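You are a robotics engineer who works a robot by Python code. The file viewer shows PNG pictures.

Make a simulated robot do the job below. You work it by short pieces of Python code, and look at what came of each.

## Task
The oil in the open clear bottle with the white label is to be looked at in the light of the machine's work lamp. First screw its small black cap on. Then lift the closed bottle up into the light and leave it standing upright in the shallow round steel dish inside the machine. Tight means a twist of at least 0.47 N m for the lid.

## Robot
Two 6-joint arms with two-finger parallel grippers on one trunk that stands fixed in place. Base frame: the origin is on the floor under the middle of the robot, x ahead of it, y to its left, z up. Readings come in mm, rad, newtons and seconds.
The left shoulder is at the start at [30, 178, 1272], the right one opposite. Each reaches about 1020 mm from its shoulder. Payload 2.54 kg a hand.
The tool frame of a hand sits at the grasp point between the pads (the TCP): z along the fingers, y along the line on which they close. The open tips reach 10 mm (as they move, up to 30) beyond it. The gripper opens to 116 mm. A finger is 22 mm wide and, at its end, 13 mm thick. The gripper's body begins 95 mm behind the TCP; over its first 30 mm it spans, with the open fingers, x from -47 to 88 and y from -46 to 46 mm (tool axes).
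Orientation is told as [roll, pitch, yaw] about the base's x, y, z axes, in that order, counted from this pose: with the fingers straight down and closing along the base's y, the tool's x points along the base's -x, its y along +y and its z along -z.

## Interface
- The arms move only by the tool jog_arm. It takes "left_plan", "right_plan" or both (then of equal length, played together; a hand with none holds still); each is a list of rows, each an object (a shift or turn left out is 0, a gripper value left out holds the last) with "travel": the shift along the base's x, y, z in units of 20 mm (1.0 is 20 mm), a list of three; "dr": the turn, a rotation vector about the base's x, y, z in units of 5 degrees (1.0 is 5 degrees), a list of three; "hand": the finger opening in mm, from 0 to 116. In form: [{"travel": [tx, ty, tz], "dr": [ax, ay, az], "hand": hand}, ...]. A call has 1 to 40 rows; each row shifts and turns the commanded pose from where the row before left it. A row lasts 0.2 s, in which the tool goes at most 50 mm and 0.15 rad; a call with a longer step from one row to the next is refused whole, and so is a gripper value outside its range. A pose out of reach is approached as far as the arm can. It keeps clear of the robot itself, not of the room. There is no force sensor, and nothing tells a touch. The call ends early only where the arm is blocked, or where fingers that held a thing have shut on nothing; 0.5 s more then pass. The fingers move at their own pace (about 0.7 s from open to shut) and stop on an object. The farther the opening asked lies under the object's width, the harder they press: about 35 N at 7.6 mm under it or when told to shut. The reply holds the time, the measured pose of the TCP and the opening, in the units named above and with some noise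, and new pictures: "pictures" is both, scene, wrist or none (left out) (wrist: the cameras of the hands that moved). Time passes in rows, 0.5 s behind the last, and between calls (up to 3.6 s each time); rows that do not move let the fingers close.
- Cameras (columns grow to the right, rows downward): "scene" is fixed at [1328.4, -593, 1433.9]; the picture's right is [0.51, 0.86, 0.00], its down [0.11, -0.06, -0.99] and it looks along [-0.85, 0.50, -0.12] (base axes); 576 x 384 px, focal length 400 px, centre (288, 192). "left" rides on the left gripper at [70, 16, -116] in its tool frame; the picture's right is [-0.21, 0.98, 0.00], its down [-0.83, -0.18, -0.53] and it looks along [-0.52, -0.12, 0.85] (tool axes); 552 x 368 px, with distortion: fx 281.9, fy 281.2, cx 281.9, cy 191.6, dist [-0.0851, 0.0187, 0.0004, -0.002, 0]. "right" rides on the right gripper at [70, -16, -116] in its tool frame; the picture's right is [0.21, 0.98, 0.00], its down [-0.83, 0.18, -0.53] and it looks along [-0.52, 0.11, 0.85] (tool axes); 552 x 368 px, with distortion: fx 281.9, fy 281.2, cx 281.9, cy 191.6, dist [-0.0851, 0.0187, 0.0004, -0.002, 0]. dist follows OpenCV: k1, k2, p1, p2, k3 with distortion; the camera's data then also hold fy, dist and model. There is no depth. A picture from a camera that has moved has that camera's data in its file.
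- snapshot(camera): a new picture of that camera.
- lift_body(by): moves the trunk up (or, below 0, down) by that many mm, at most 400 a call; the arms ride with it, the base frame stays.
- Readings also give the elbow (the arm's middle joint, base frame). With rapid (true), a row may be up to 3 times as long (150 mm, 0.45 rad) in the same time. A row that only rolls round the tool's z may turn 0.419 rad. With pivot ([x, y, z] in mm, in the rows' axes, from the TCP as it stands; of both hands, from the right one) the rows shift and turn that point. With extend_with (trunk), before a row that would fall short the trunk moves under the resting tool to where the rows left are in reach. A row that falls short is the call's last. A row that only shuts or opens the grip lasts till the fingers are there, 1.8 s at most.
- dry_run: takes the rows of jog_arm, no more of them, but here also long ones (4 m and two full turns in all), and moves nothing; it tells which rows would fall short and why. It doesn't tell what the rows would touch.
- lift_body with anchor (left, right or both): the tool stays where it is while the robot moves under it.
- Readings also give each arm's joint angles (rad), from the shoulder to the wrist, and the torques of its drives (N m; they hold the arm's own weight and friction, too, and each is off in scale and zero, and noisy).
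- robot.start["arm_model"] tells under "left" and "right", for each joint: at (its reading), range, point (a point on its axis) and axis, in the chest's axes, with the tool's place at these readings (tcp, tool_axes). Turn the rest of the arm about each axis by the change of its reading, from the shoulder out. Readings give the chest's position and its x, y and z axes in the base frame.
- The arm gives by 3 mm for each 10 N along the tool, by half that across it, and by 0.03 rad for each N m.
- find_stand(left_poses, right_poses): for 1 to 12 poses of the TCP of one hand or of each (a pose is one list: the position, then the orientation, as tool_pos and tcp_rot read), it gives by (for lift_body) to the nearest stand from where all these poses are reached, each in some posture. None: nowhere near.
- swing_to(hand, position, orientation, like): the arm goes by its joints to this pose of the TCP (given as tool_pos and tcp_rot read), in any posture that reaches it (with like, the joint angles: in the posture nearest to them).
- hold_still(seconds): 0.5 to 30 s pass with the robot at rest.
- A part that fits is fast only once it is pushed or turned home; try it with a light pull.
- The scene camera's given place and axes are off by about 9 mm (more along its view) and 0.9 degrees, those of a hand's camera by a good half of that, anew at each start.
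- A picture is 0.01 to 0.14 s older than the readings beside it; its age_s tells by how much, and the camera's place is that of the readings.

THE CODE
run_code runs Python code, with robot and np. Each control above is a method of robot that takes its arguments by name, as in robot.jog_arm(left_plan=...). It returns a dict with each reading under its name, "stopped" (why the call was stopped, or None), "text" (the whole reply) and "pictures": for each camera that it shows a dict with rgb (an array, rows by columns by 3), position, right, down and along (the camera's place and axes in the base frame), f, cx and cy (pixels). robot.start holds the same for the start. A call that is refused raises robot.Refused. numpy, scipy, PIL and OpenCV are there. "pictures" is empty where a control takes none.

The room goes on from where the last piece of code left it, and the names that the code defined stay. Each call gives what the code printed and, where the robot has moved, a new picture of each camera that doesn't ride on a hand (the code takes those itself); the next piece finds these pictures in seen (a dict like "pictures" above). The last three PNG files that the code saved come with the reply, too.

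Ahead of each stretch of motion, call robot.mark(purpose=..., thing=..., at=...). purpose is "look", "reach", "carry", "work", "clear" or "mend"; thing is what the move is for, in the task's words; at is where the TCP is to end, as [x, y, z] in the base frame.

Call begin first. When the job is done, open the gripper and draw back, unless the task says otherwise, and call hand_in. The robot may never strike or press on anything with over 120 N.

Request:
begin()

```text
The code runs in /workdir/runs/start0.
time_s: 0.0
left_tool_pos: [490.1, 26.1, 1552.5]
left_tcp_rot: [0.0, 0.0, -0.001]
left_gripper_width: 116.1
left_joint angles: [-0.321, 0.353, 0.0, 0.923, -0.002, 1.569, 0.321]
left_joint torques: [1.82, -19.3, -0.05, -13.8, 0.18, -0.05, -0.22]
left_elbow: [146.3, 142.9, 1601.6]
right_tool_pos: [332.3, -342.2, 1502.4]
right_tcp_rot: [0.001, 0.001, -0.001]
right_gripper_width: 115.8
right_joint angles: [0.499, -0.168, 0.0, 1.162, 0.0, 1.569, -0.499]
right_joint torques: [-1.15, -12.04, 0.07, -16.79, -0.07, 0.01, 0.2]
right_elbow: [-20.3, -150.3, 1623.7]
trunk travel left (down, up): [-320.0, 220.0]
chest position: [3.2, -1.3, 1270.0]
chest axes: [[1.0, -0.0002, -0.002], [0.0002, 1.0, 0.0007], [0.002, -0.0007, 1.0]]
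at 0 s; pictures: scene
```

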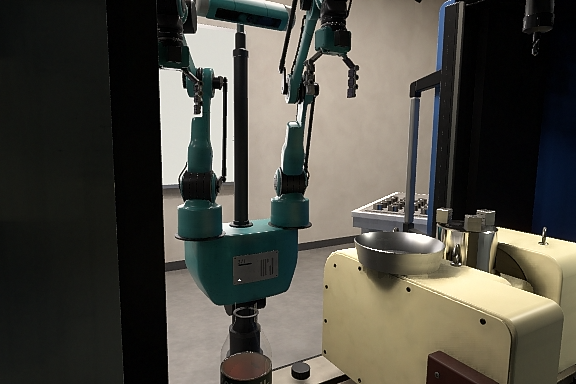

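```python
from PIL import Image
import json
print(robot.start.keys())
print(json.dumps(robot.start['arm_model'],default=str))
def save(p,name,s=2):
    im=Image.fromarray(np.asarray(p['rgb']).astype(np.uint8)); im=im.resize((im.width*s,im.height*s),Image.LANCZOS); im.save(name)
P={}
for c in ['scene','left','right']:
    r=robot.snapshot(camera=c)
    p=r['pictures'][c]; P[c]=p
    print(c,{k:v for k,v in p.items() if k!='rgb'})
    save(p,c+'0.png')
```

```text
dict_keys(['stopped', 'text', 'time_s', 'left_tool_pos', 'left_tcp_rot', 'left_gripper_width', 'left_joint angles', 'left_joint torques', 'left_elbow', 'right_tool_pos', 'right_tcp_rot', 'right_gripper_width', 'right_joint angles', 'right_joint torques', 'right_elbow', 'trunk travel left (down, up)', 'chest position', 'chest axes', 'pictures', 'arm_model'])
{"left": {"at": [-0.32079, 0.35238, 0.0, 0.92276, -0.00087, 1.56888, 0.32097], "range": [[-2.25147, 2.25147], [-0.90757, 1.46608], [0.0, 0.0], [0.48869, 2.9147], [-2.86234, 2.86234], [-2.00713, 2.00713], [-3.00197, 3.00197]], "point": [[27.7, 178.9, -162.5], [27.4, 179.0, 1.2], [62.0, 167.5, 100.9], [142.5, 140.8, 333.4], [389.1, 58.9, 531.0], [484.0, 27.3, 531.2], [484.3, 27.3, 466.2]], "axis": [[-0.002, 0.0007, 1.0], [0.0, 0.0, 0.0], [0.0, 0.0, 0.0], [0.0, 0.0, 0.0], [-0.949, 0.3153, -0.0021], [0.3153, 0.949, 0.0009], [-0.0042, 0.0005, 1.0]], "slides": [false, false, false, false, false, false, false], "tcp": [485.0, 27.2, 286.2], "tool_axes": [[-1.0, -0.0002, -0.0042], [-0.0002, 1.0, -0.0005], [0.0042, -0.0005, -1.0]]}, "right": {"at": [0.49951, -0.16825, 0.0, 1.16274, 0.00052, 1.56975, -0.49934], "range": [[-2.25147, 2.25147], [-0.90757, 1.46608], [0.0, 0.0], [0.48869, 2.9147], [-2.86234, 2.86234], [-2.00713, 2.00713], [-3.00197, 3.00197]], "point": [[27.7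, -177.4, -162.3], [27.4, -177.2, 1.5], [11.6, -168.7, 106.0], [-25.3, -148.6, 350.0], [237.5, -292.1, 480.1], [325.3, -340.0, 480.3], [325.5, -340.0, 415.3]], "axis": [[0.002, -0.0007, -1.0], [0.0, 0.0, 0.0], [0.0, 0.0, 0.0], [0.0, 0.0, 0.0], [0.8778, -0.479, 0.0021], [0.479, 0.8778, 0.0008], [0.0031, -0.0008, -1.0]], "slides": [false, false, false, false, false, false, false], "tcp": [326.0, -340.2, 235.3], "tool_axes": [[-1.0, 0.0002, -0.0031], [0.0002, 1.0, -0.0008], [0.0031, -0.0008, -1.0]]}}
scene {'position': array([1328.4, -593. , 1433.9]), 'right': array([0.508 , 0.8613, 0.    ]), 'down': array([ 0.1054, -0.0622, -0.9925]), 'along': array([-0.8549,  0.5042, -0.1224]), 'f': 399.5, 'cx': 288.0, 'cy': 192.0, 'age_s': 0.016}
left {'position': array([ 420.6,   41.5, 1669.1]), 'right': array([0.2135, 0.9769, 0.0011]), 'down': array([ 0.826 , -0.1811,  0.5337]), 'along': array([ 0.5217, -0.113 , -0.8456]), 'f': 281.9, 'cx': 281.9, 'cy': 191.6, 'fy': 281.2, 'dist': array([-0.0851,  0.0187,  0.0004, -0.002 ,  0.    ]), 'model': 'radial', 'age_s': 0.017}
right {'position': array([ 262. , -357.5, 1618.2]), 'right': array([-2.151e-01,  9.766e-01, -5.000e-04]), 'down': array([0.826 , 0.1822, 0.5333]), 'along': array([ 0.5209,  0.1143, -0.8459]), 'f': 281.9, 'cx': 281.9, 'cy': 191.6, 'fy': 281.2, 'dist': array([-0.0851,  0.0187,  0.0004, -0.002 ,  0.    ]), 'model': 'radial', 'age_s': 0.045}
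at 0 s; pictures: scene0.png, left0.png, right0.png
```

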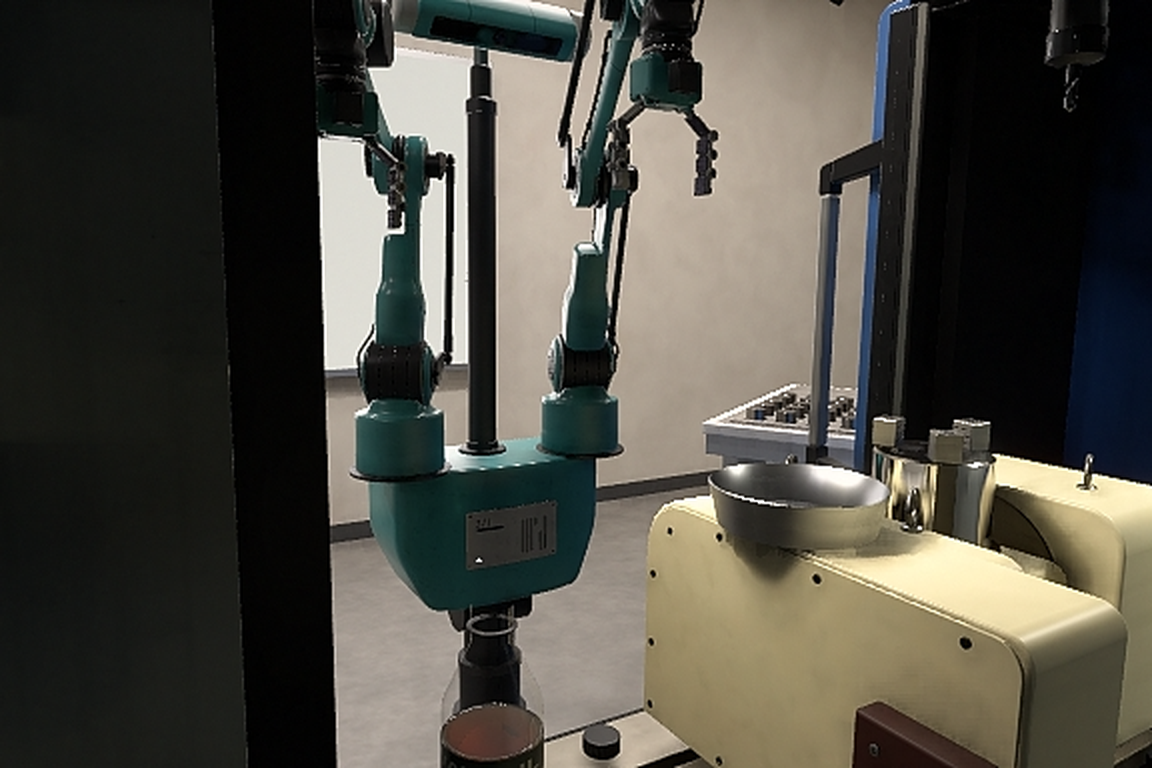

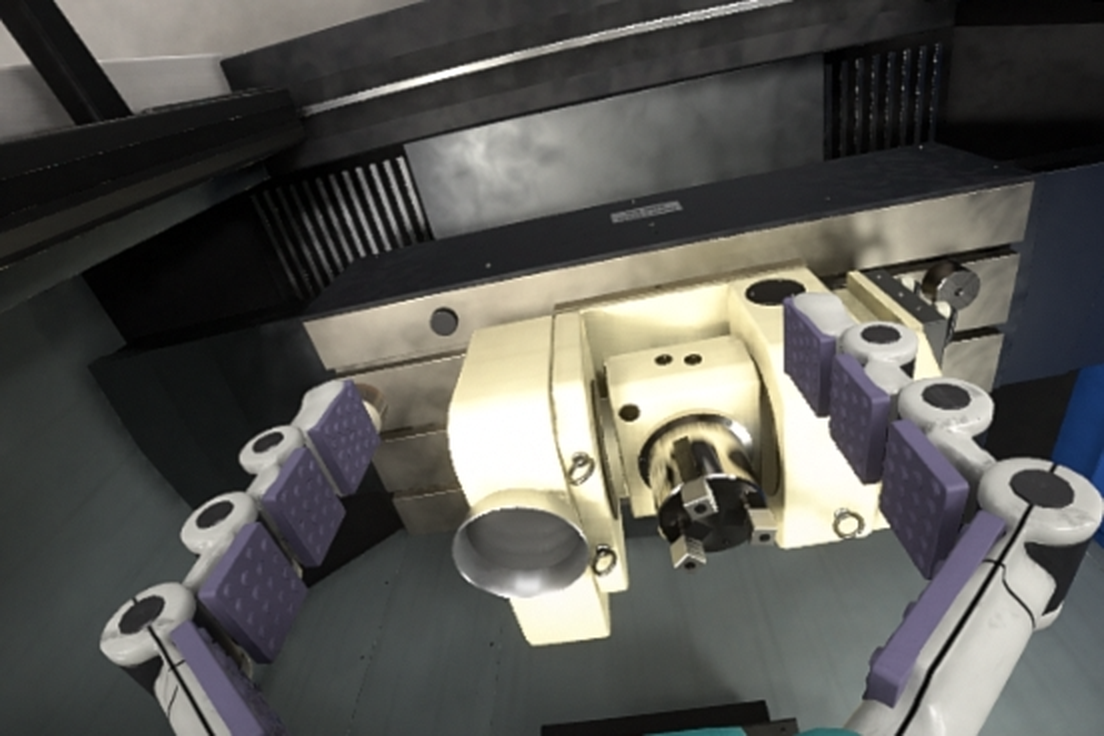

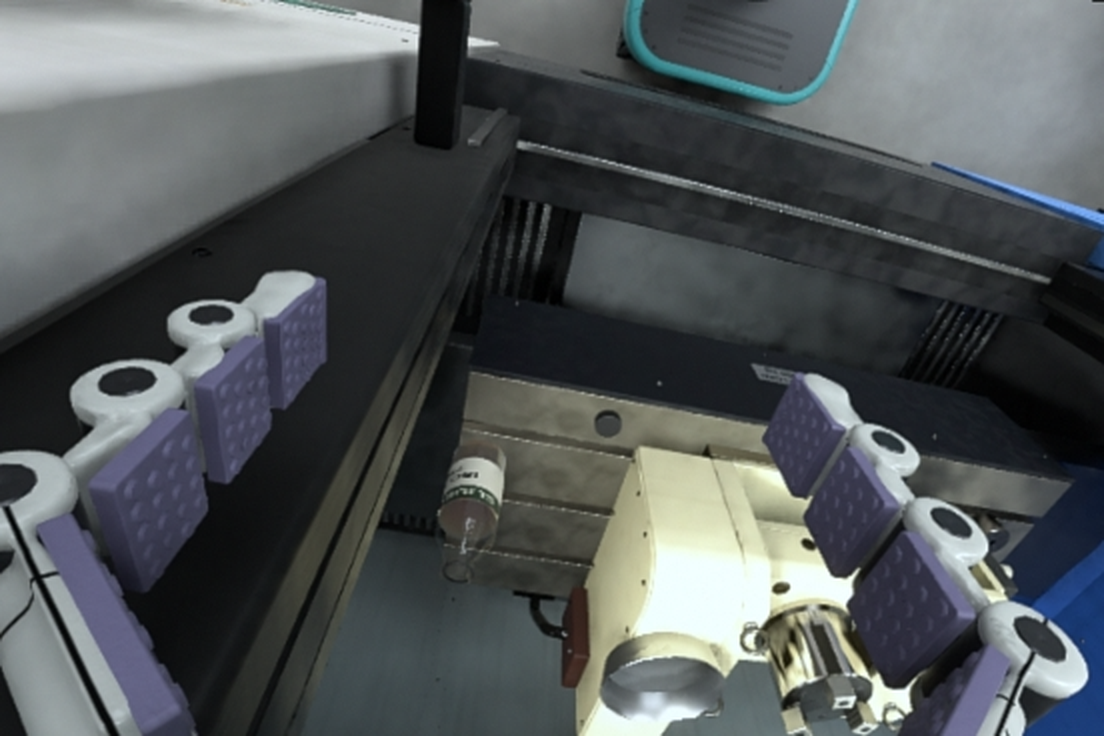

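```python
import cv2
from PIL import ImageDraw
def crop(p,box,name,s=6,gamma=1.0,grid=10):
    a=np.asarray(p['rgb']).astype(np.float32)/255
    a=(a**gamma*255).astype(np.uint8)
    im=Image.fromarray(a).crop(box); im=im.resize((im.width*s,im.height*s),Image.BICUBIC)
    d=ImageDraw.Draw(im)
    for x in range((box[0]//grid+1)*grid,box[2],grid):
        X=(x-box[0]+0.5)*s; d.line([(X,0),(X,6)],fill=(255,255,0)); d.text((X-8,8),str(x),fill=(255,255,0))
    for y in range((box[1]//grid+1)*grid,box[3],grid):
        Y=(y-box[1]+0.5)*s; d.line([(0,Y),(6,Y)],fill=(255,255,0)); d.text((8,Y-5),str(y),fill=(255,255,0))
    im.save(name); return im
crop(P['scene'],(200,270,370,384),'a.png',7,0.6)
crop(P['right'],(200,180,330,310),'b.png',7,0.7)
crop(P['left'],(140,130,320,310),'c.png',6,0.8)
```

```text
at 0 s; pictures: a.png, b.png, c.png
```

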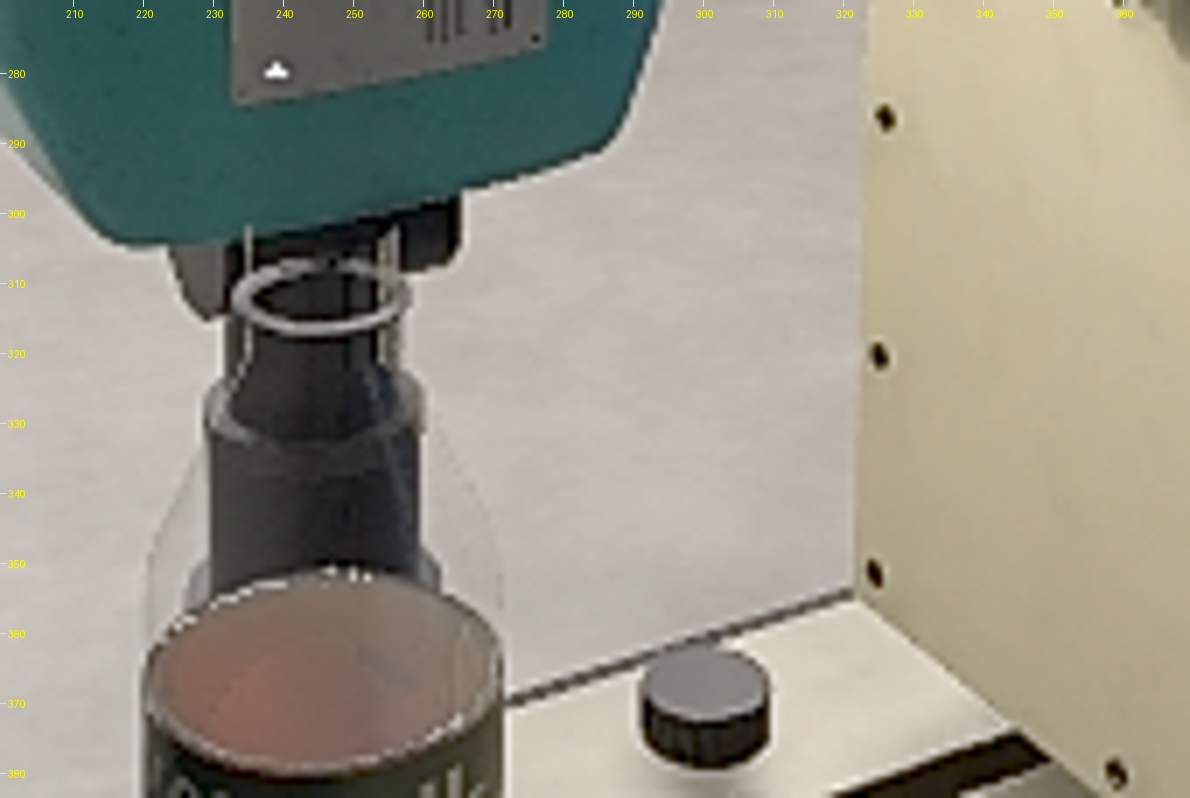

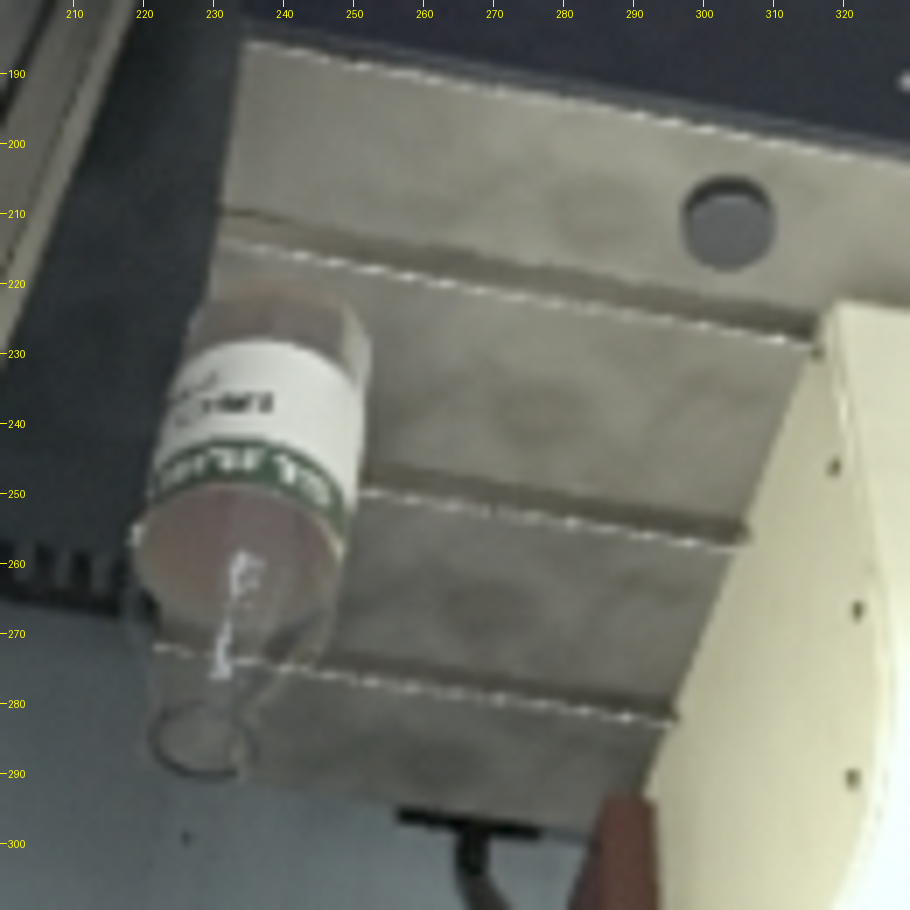

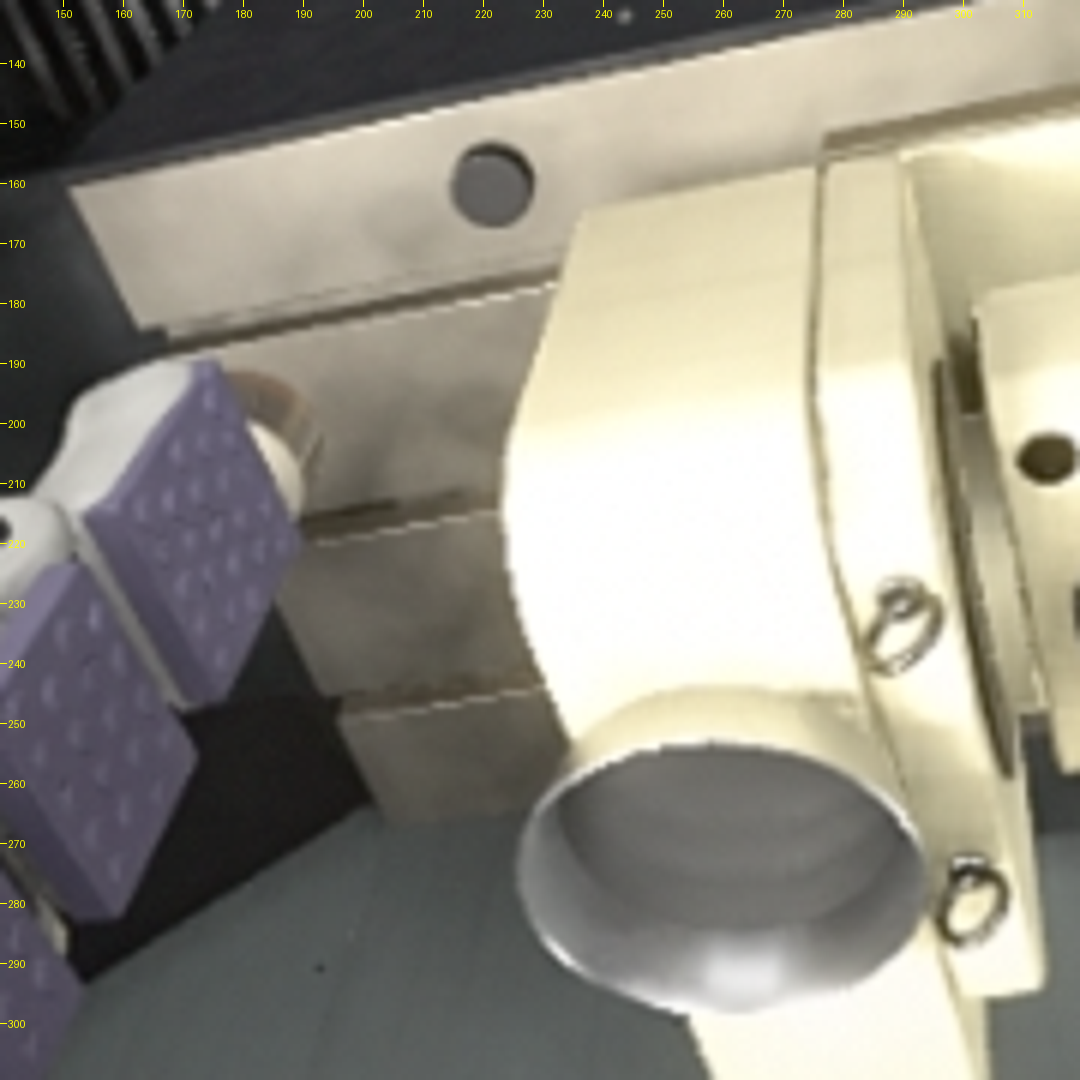

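```python
def ray(p,u,v):
    if 'dist' in p:
        K=np.array([[p['f'],0,p['cx']],[0,p['fy'],p['cy']],[0,0,1.]])
        x,y=cv2.undistortPoints(np.array([[[u,v]]],float),K,np.array(p['dist'],float))[0,0]
    else:
        x=(u-p['cx'])/p['f']; y=(v-p['cy'])/p['f']
    d=np.array(p['right'])*x+np.array(p['down'])*y+np.array(p['along'])
    return np.array(p['position'],float),d/np.linalg.norm(d)
def proj(p,X):
    X=np.atleast_2d(np.array(X,float))-p['position']
    c=np.stack([X@p['right'],X@p['down'],X@p['along']],1)
    if 'dist' in p:
        K=np.array([[p['f'],0,p['cx']],[0,p['fy'],p['cy']],[0,0,1.]])
        return cv2.projectPoints(c,np.zeros(3),np.zeros(3),K,np.array(p['dist'],float))[0][:,0]
    return np.stack([c[:,0]/c[:,2]*p['f']+p['cx'],c[:,1]/c[:,2]*p['f']+p['cy']],1)
def tri(obs):
    A=np.zeros((3,3));b=np.zeros(3)
    rs=[ray(*o) for o in obs]
    for o,d in rs:
        M=np.eye(3)-np.outer(d,d);A+=M;b+=M@o
    X=np.linalg.solve(A,b)
    return X.round(1),[round(float(np.linalg.norm(np.cross(X-o,d))),1) for o,d in rs]
def onz(p,u,v,z):
    o,d=ray(p,u,v); return (o+d*(z-o[2])/d[2]).round(1)
S,L,R=P['scene'],P['left'],P['right']
print('cap top',tri([(S,300,367),(L,221.3,161),(R,303.5,212.5)]))
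print('neck ring',tri([(S,245.3,312),(R,228.5,285)]))
print('oil top',tri([(S,245.5,366),(R,233,258)]))
print('table corner',tri([(L,150.8,160.5),(R,234.3,185.5)]))
print('cream corner',tri([(S,321.5,354.5),(L,236.5,164.5),(R,318.5,222.5)]))
print('dish rim',tri([(S,399.5,242.5),(L,260,275),(R,331,342)]))
crop(P['scene'],(310,180,500,310),'a.png',6,0.8)
crop(P['right'],(270,280,400,368),'b.png',8,0.9)
crop(P['right'],(0,0,552,368),'c.png',2,0.5,grid=50)
```

```text
cap top (array([ 705.1, -193.9,  991.2]), [4.7, 8.7, 5.9])
neck ring (array([ 809.4, -362.7, 1184.7]), [2.4, 2.4])
oil top (array([ 808.2, -363.8, 1099.3]), [3.1, 3.1])
table corner (array([ 682.1, -399.9,  948.7]), [1.0, 1.0])
cream corner (array([ 715.6, -150.4, 1010.7]), [4.0, 7.3, 5.2])
dish rim (array([ 862.9, -104. , 1265.8]), [3.4, 2.3, 4.2])
at 0 s; pictures: a.png, b.png, c.png
```

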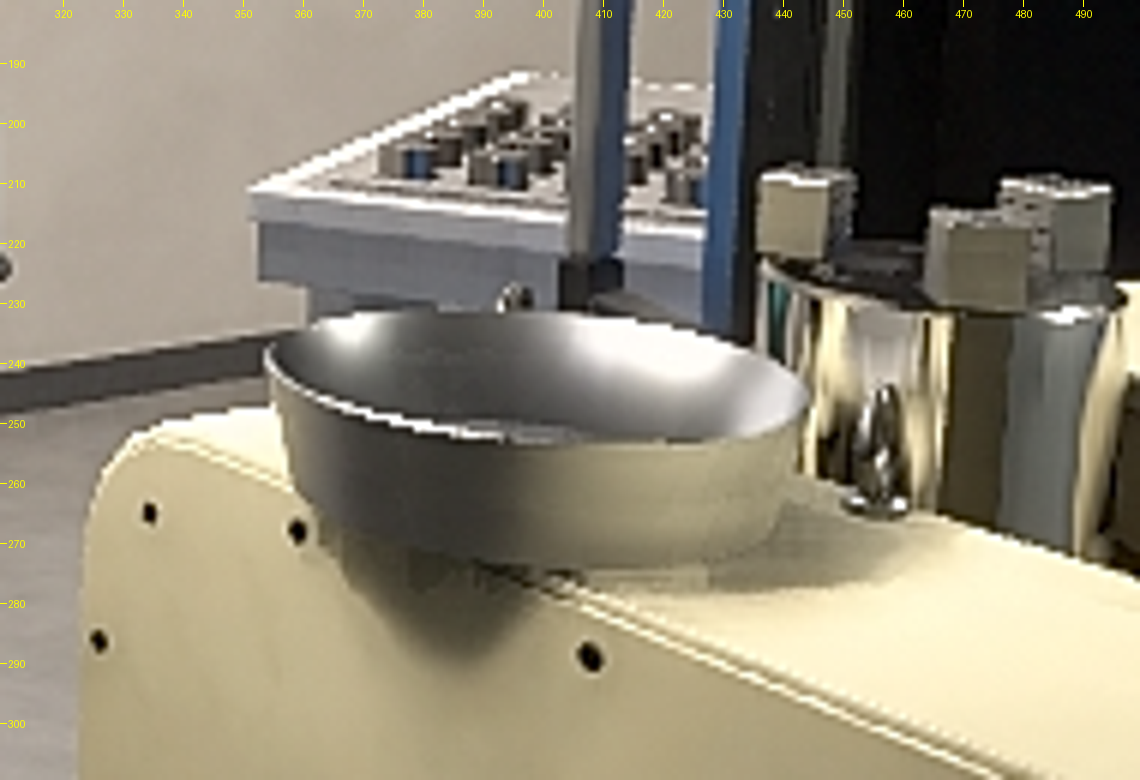

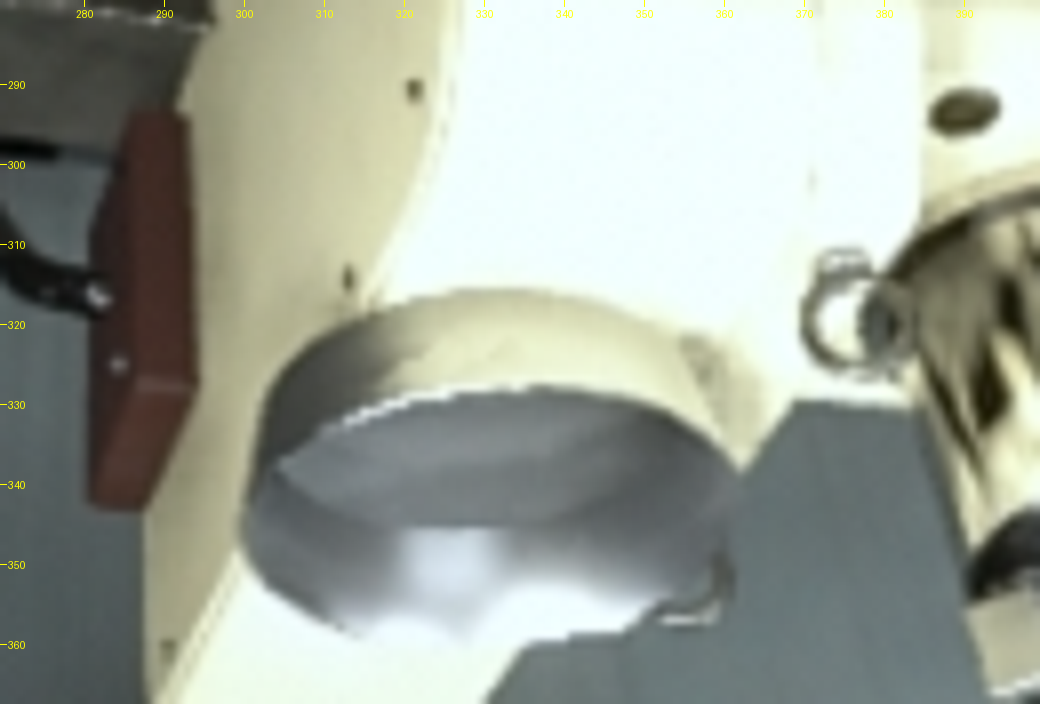

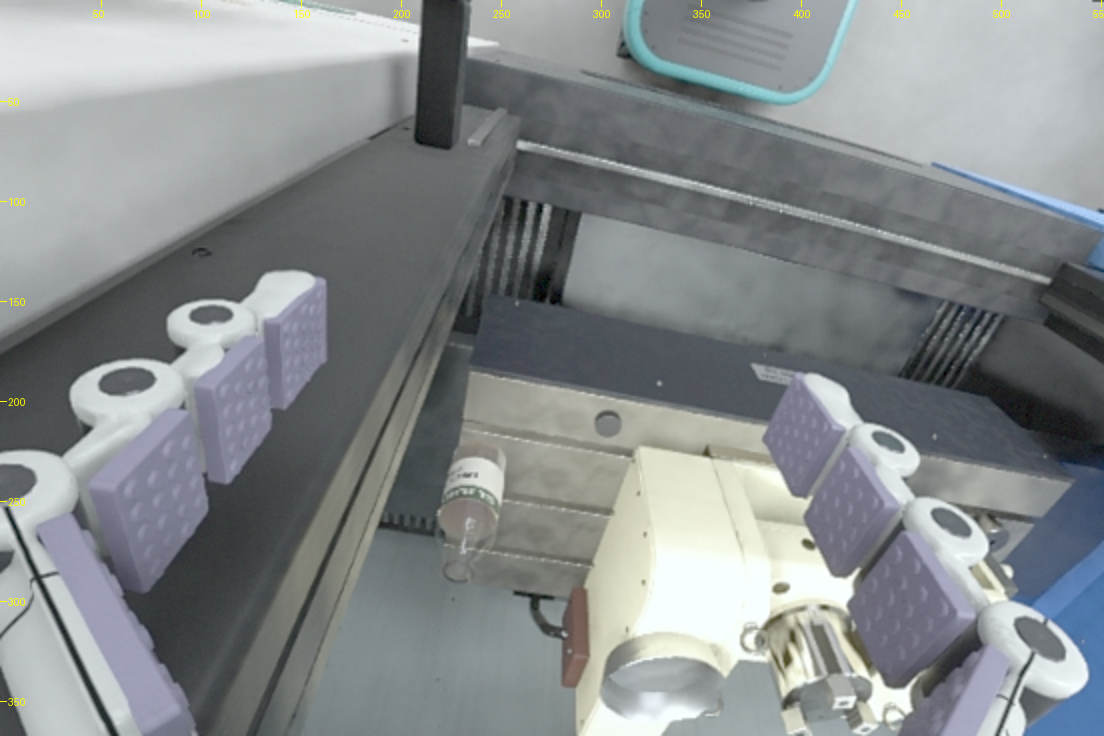

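```python
print(proj(S,[[490.1,26.1+58,1542.5],[490.1,26.1-58,1542.5],[332.3,-342.2+58,1492.4]]))
crop(S,(140,0,390,130),'a.png',5,0.6)
crop(L,(270,120,510,330),'b.png',5,1.0)
crop(R,(330,170,552,368),'c.png',5,1.0)
```

```text
[[348.16026213 100.89419936]
 [311.25808127  98.41411349]
 [192.1101046  119.19556759]]
at 0 s; pictures: a.png, b.png, c.png
```

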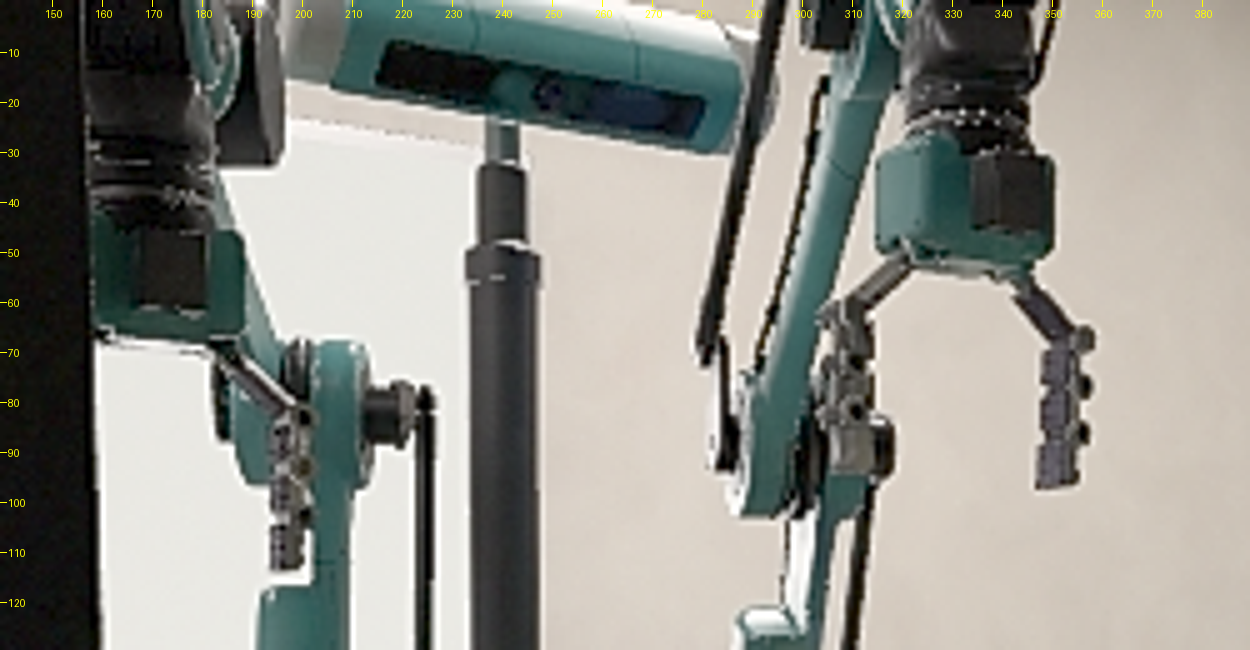

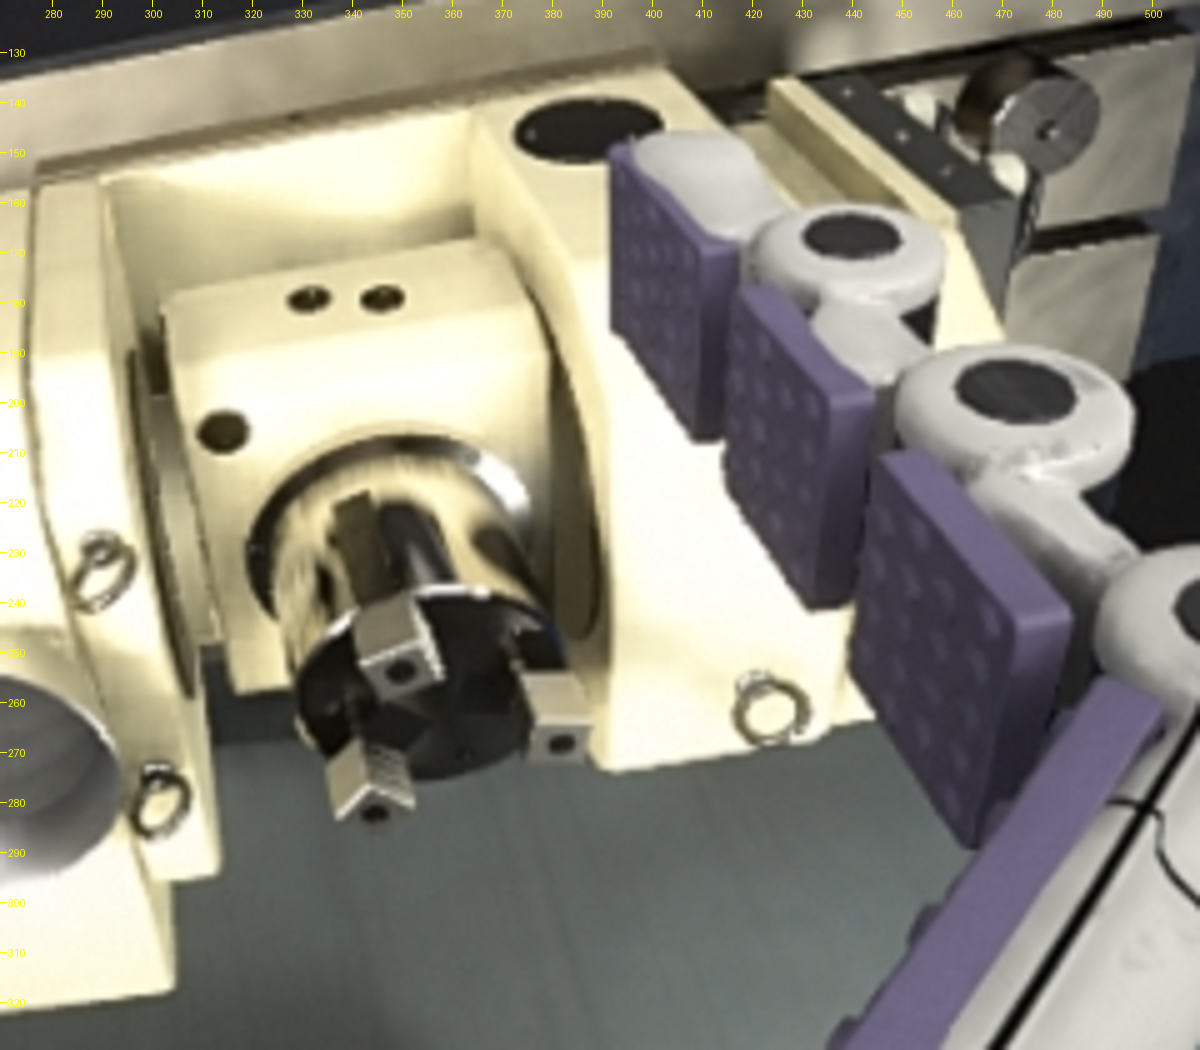

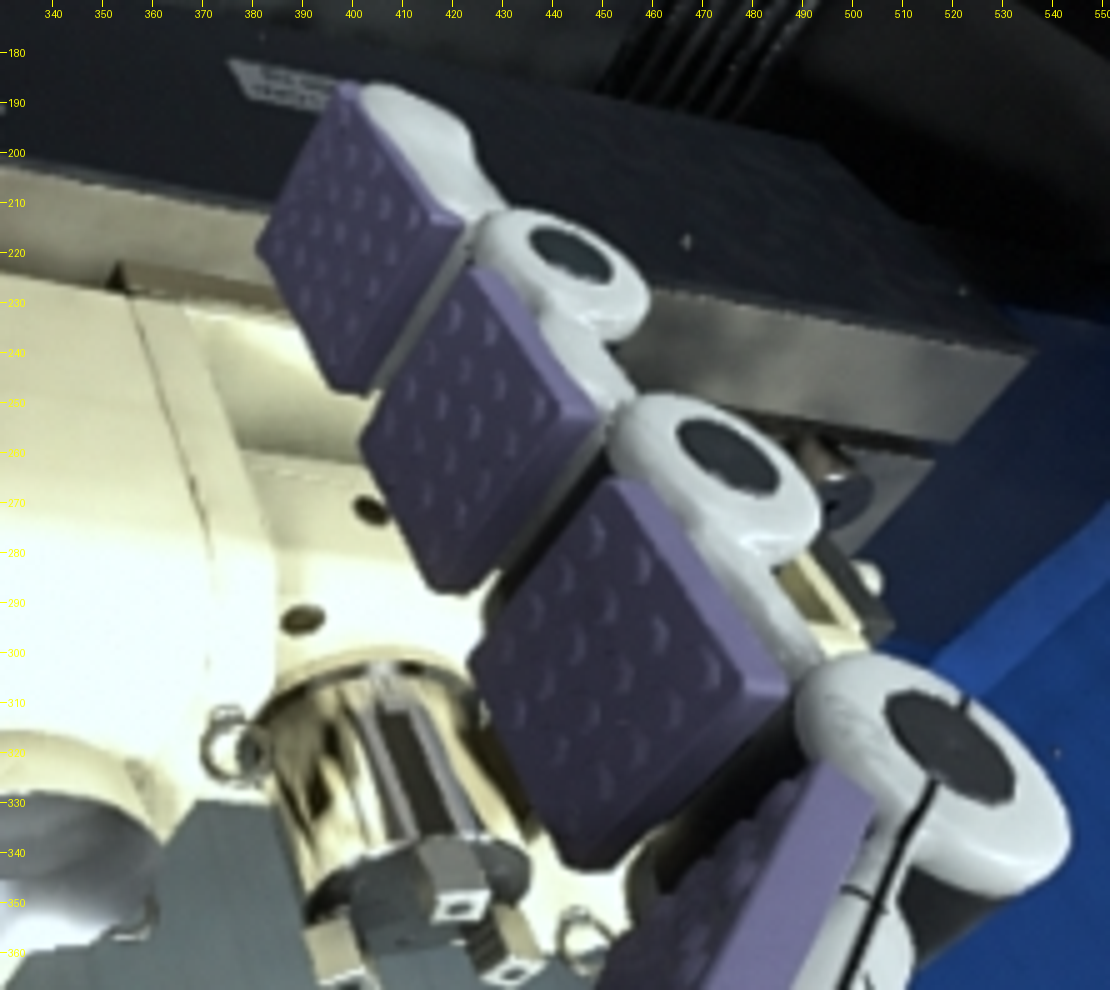

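```python
crop(S,(0,0,576,384),'a.png',2,0.4,grid=50)
crop(L,(0,0,552,368),'b.png',2,0.45,grid=50)
crop(S,(400,190,576,384),'c.png',5,0.7)
```

```text
at 0 s; pictures: a.png, b.png, c.png
```

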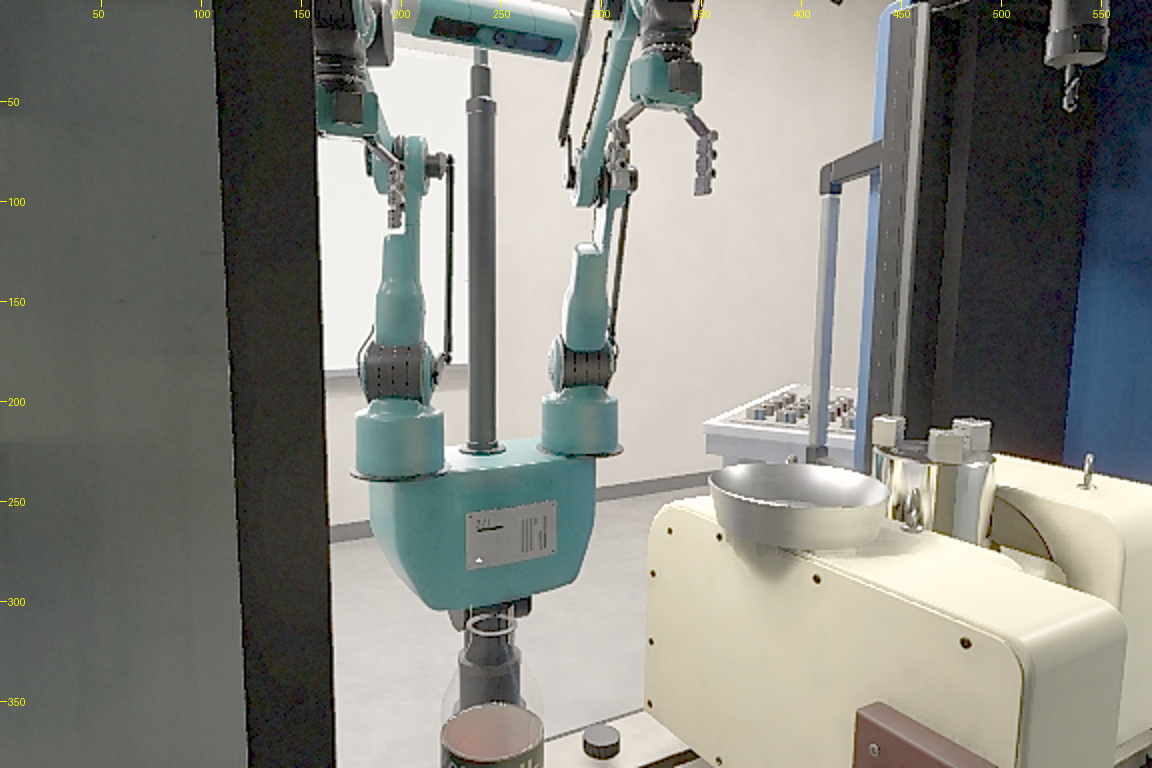

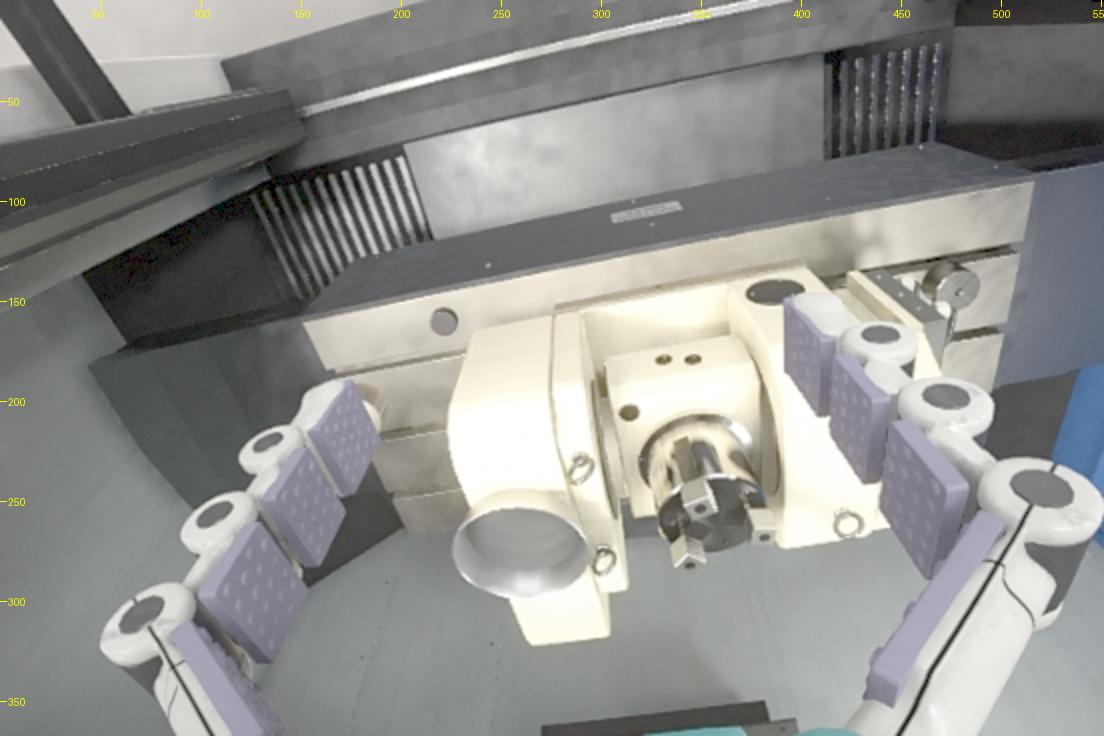

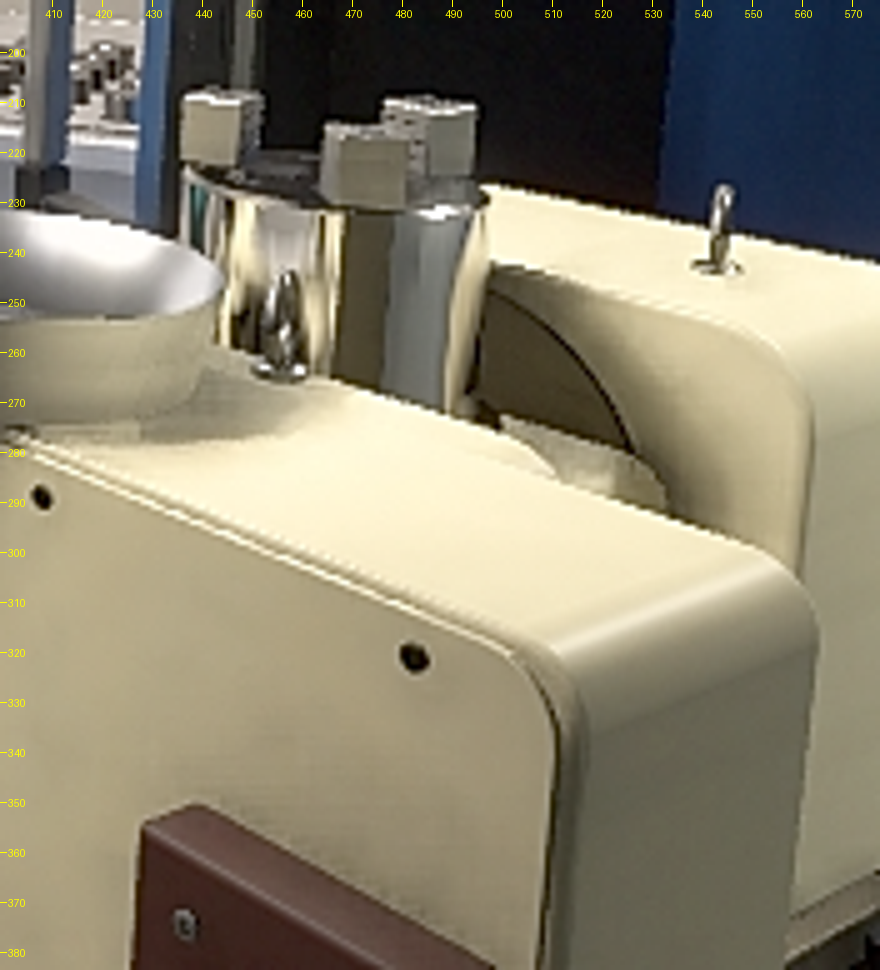

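```python
from scipy.spatial.transform import Rotation as Rot
R0=np.diag([-1.,1,-1])
def toolR(rpy): return Rot.from_euler('xyz',rpy).as_matrix()@R0
def rpy_of(M): return Rot.from_matrix(M@R0.T).as_euler('xyz')
st=robot.start
for h,p in (('left',L),('right',R)):
    M=toolR(st[h+'_tcp_rot']); t=np.array(st[h+'_tool_pos'])
    print(h, M.T@(p['position']-t), M.T@p['right'],M.T@p['down'],M.T@p['along'])
    for y in (58,-58):
        for x in (11,-11):
            print(x,y,proj(p,t+M@np.array([x,y,10.])).round(1))
def side(ims,name):
    W=sum(i.width for i in ims);H=max(i.height for i in ims)
    o=Image.new('RGB',(W,H));x=0
    for i in ims:o.paste(i,(x,0));x+=i.width
    o.save(name)
side([crop(L,(120,175,210,290),'t.png',7,0.8),crop(L,(375,135,465,250),'t.png',7,0.8)],'a.png')
side([crop(R,(90,125,180,250),'t.png',7,0.7),crop(R,(370,175,460,295),'t.png',7,0.7)],'b.png')
import os; os.remove('t.png')
```

```text
left [  69.51536525   15.33049231 -116.6       ] [-0.21252299  0.97711301 -0.0011    ] [-0.82618069 -0.18027391 -0.5337    ] [-0.52181274 -0.11247824  0.8456    ]
11 58 [[394.3 135.7]]
-11 58 [[394.7 174.9]]
11 -58 [[168.5 180.2]]
-11 -58 [[184.7 213.2]]
right [  70.40042969  -15.25455501 -115.74496987] [0.21607588 0.97638321 0.00169246] [-0.82528367  0.18355994 -0.53394226] [-0.52163108  0.11397541  0.84549319]
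11 58 [[394.1 182.7]]
-11 58 [[377.8 215.5]]
11 -58 [[167.8 137.3]]
-11 -58 [[167.5 176.6]]
at 0 s; pictures: a.png, b.png
```

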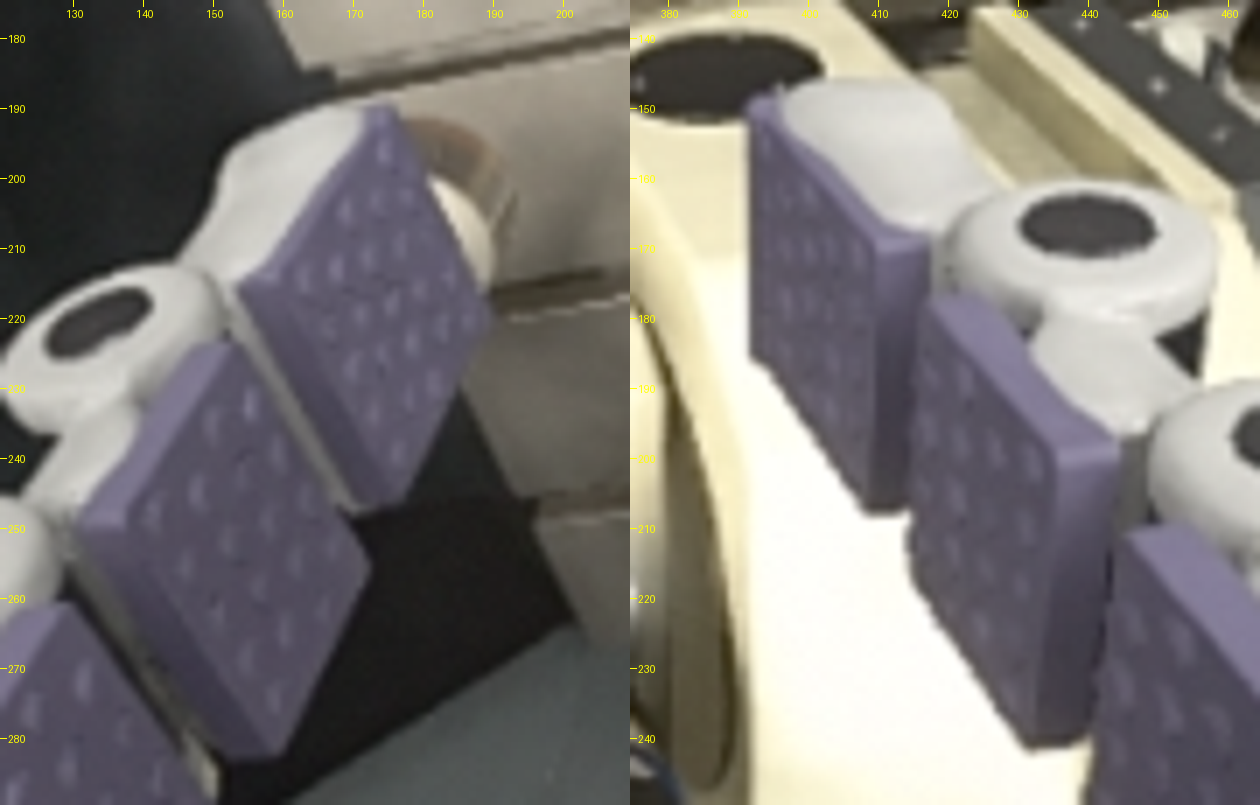

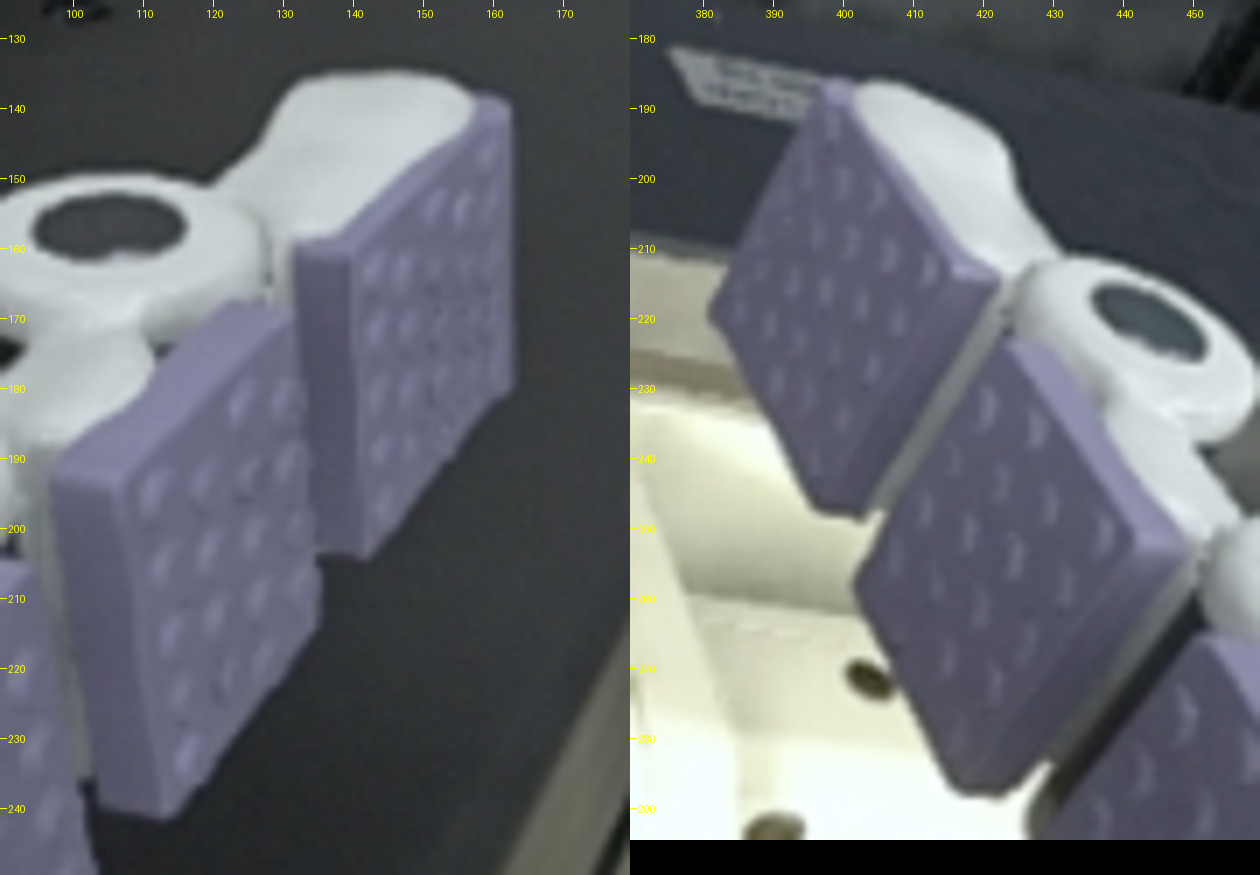

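```python
from scipy.optimize import least_squares
from scipy import ndimage as ndi
def blob(p,u,v,r=22,dark=True,thr=None):
    g=np.asarray(p['rgb']).astype(float).mean(2)
    u0,v0=int(round(u)),int(round(v))
    x0,y0=max(0,u0-r),max(0,v0-r)
    w=g[y0:v0+r+1,x0:u0+r+1]
    w=cv2.resize(w,None,fx=4,fy=4,interpolation=cv2.INTER_CUBIC)
    c=(int((v-y0+.5)*4),int((u-x0+.5)*4))
    if thr is None: thr=(w[c]+(np.percentile(w,85) if dark else np.percentile(w,30)))/2
    lab,n=ndi.label(w<thr if dark else w>thr)
    m=lab==lab[c]; yy,xx=np.nonzero(m)
    return round((xx.mean()+.5)/4-.5+x0,2),round((yy.mean()+.5)/4-.5+y0,2),m.sum()/16
for p,pts in ((L,[(440,166.7),(133.5,220.5),(472.5,197.7),(107,256),(521,244),(70.5,307)]),(R,[(443.6,220.6),(105.3,157),(475,261),(63.5,190),(519.5,319)])):
    print([blob(p,*q) for q in pts])
print([blob(S,*q,r=3) for q in [(324.3,351.3),(325,320.3),(325.8,286.3),(334.5,265),(359,268),(408,289),(482.3,321),(358.7,380)]])
print([blob(R,*q,r=3) for q in [(316,229.5),(318.7,246),(321.8,266.5),(321.2,290.5),(313,314),(290.5,360.5)]])
print([blob(L,*q,r=7) for q in [(314,205.5),(331.3,179.3)]],[blob(R,*q,r=7) for q in [(390,293.3),(403.7,271.5)]])
print([blob(L,*q,r=3,dark=False) for q in [(243.7,132.3),(414,99),(325.5,112),(498,83)]],[blob(R,*q,r=3,dark=False) for q in [(329.5,191.3),(466.7,217.7),(522,227.7)]])
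```

```text
[(np.float64(439.83), np.float64(166.84), np.float64(146.3125)), (np.float64(133.36), np.float64(220.65), np.float64(97.5)), (np.float64(472.74), np.float64(197.82), np.float64(253.5625)), (np.float64(106.74), np.float64(256.77), np.float64(157.125)), (np.float64(520.7), np.float64(238.47), np.float64(1052.75)), (np.float64(65.12), np.float64(300.22), np.float64(1017.9375))]
[(np.float64(443.71), np.float64(220.36), np.float64(111.375)), (np.float64(105.03), np.float64(156.93), np.float64(174.875)), (np.float64(475.17), np.float64(260.77), np.float64(191.5)), (np.float64(62.87), np.float64(190.29), np.float64(329.0)), (np.float64(522.01), np.float64(315.03), np.float64(1115.75))]
[(np.float64(324.49), np.float64(351.5), np.float64(6.0625)), (np.float64(325.12), np.float64(320.41), np.float64(7.125)), (np.float64(326.05), np.float64(286.36), np.float64(7.25)), (np.float64(334.5), np.float64(265.09), np.float64(5.625)), (np.float64(359.27), np.float64(268.09), np.float64(9.5625)), (np.float64(407.95), np.float64(289.07), np.float64(15.5)), (np.float64(482.43), np.float64(321.23), np.float64(28.3125)), (np.float64(359.03), np.float64(380.05), np.float64(9.8125))]
[(np.float64(314.66), np.float64(229.32), np.float64(21.75)), (np.float64(318.74), np.float64(246.31), np.float64(4.0)), (np.float64(322.05), np.float64(266.72), np.float64(3.6875)), (np.float64(321.29), np.float64(290.73), np.float64(4.375)), (np.float64(313.1), np.float64(314.56), np.float64(5.0)), (np.float64(290.46), np.float64(360.72), np.float64(6.25))]
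[(np.float64(314.03), np.float64(206.08), np.float64(73.0625)), (np.float64(331.37), np.float64(179.47), np.float64(34.625))] [(np.float64(389.9), np.float64(293.67), np.float64(42.6875)), (np.float64(407.18), np.float64(270.29), np.float64(89.6875))]
[(np.float64(243.68), np.float64(132.23), np.float64(3.3125)), (np.float64(413.48), np.float64(98.79), np.float64(3.0)), (np.float64(325.46), np.float64(111.78), np.float64(3.6875)), (np.float64(497.42), np.float64(83.0), np.float64(3.25))] [(np.float64(329.22), np.float64(191.22), np.float64(3.8125)), (np.float64(466.92), np.float64(217.82), np.float64(3.75)), (np.float64(522.01), np.float64(227.85), np.float64(2.3125))]
at 0 s; pictures: none, as the robot has not moved
```

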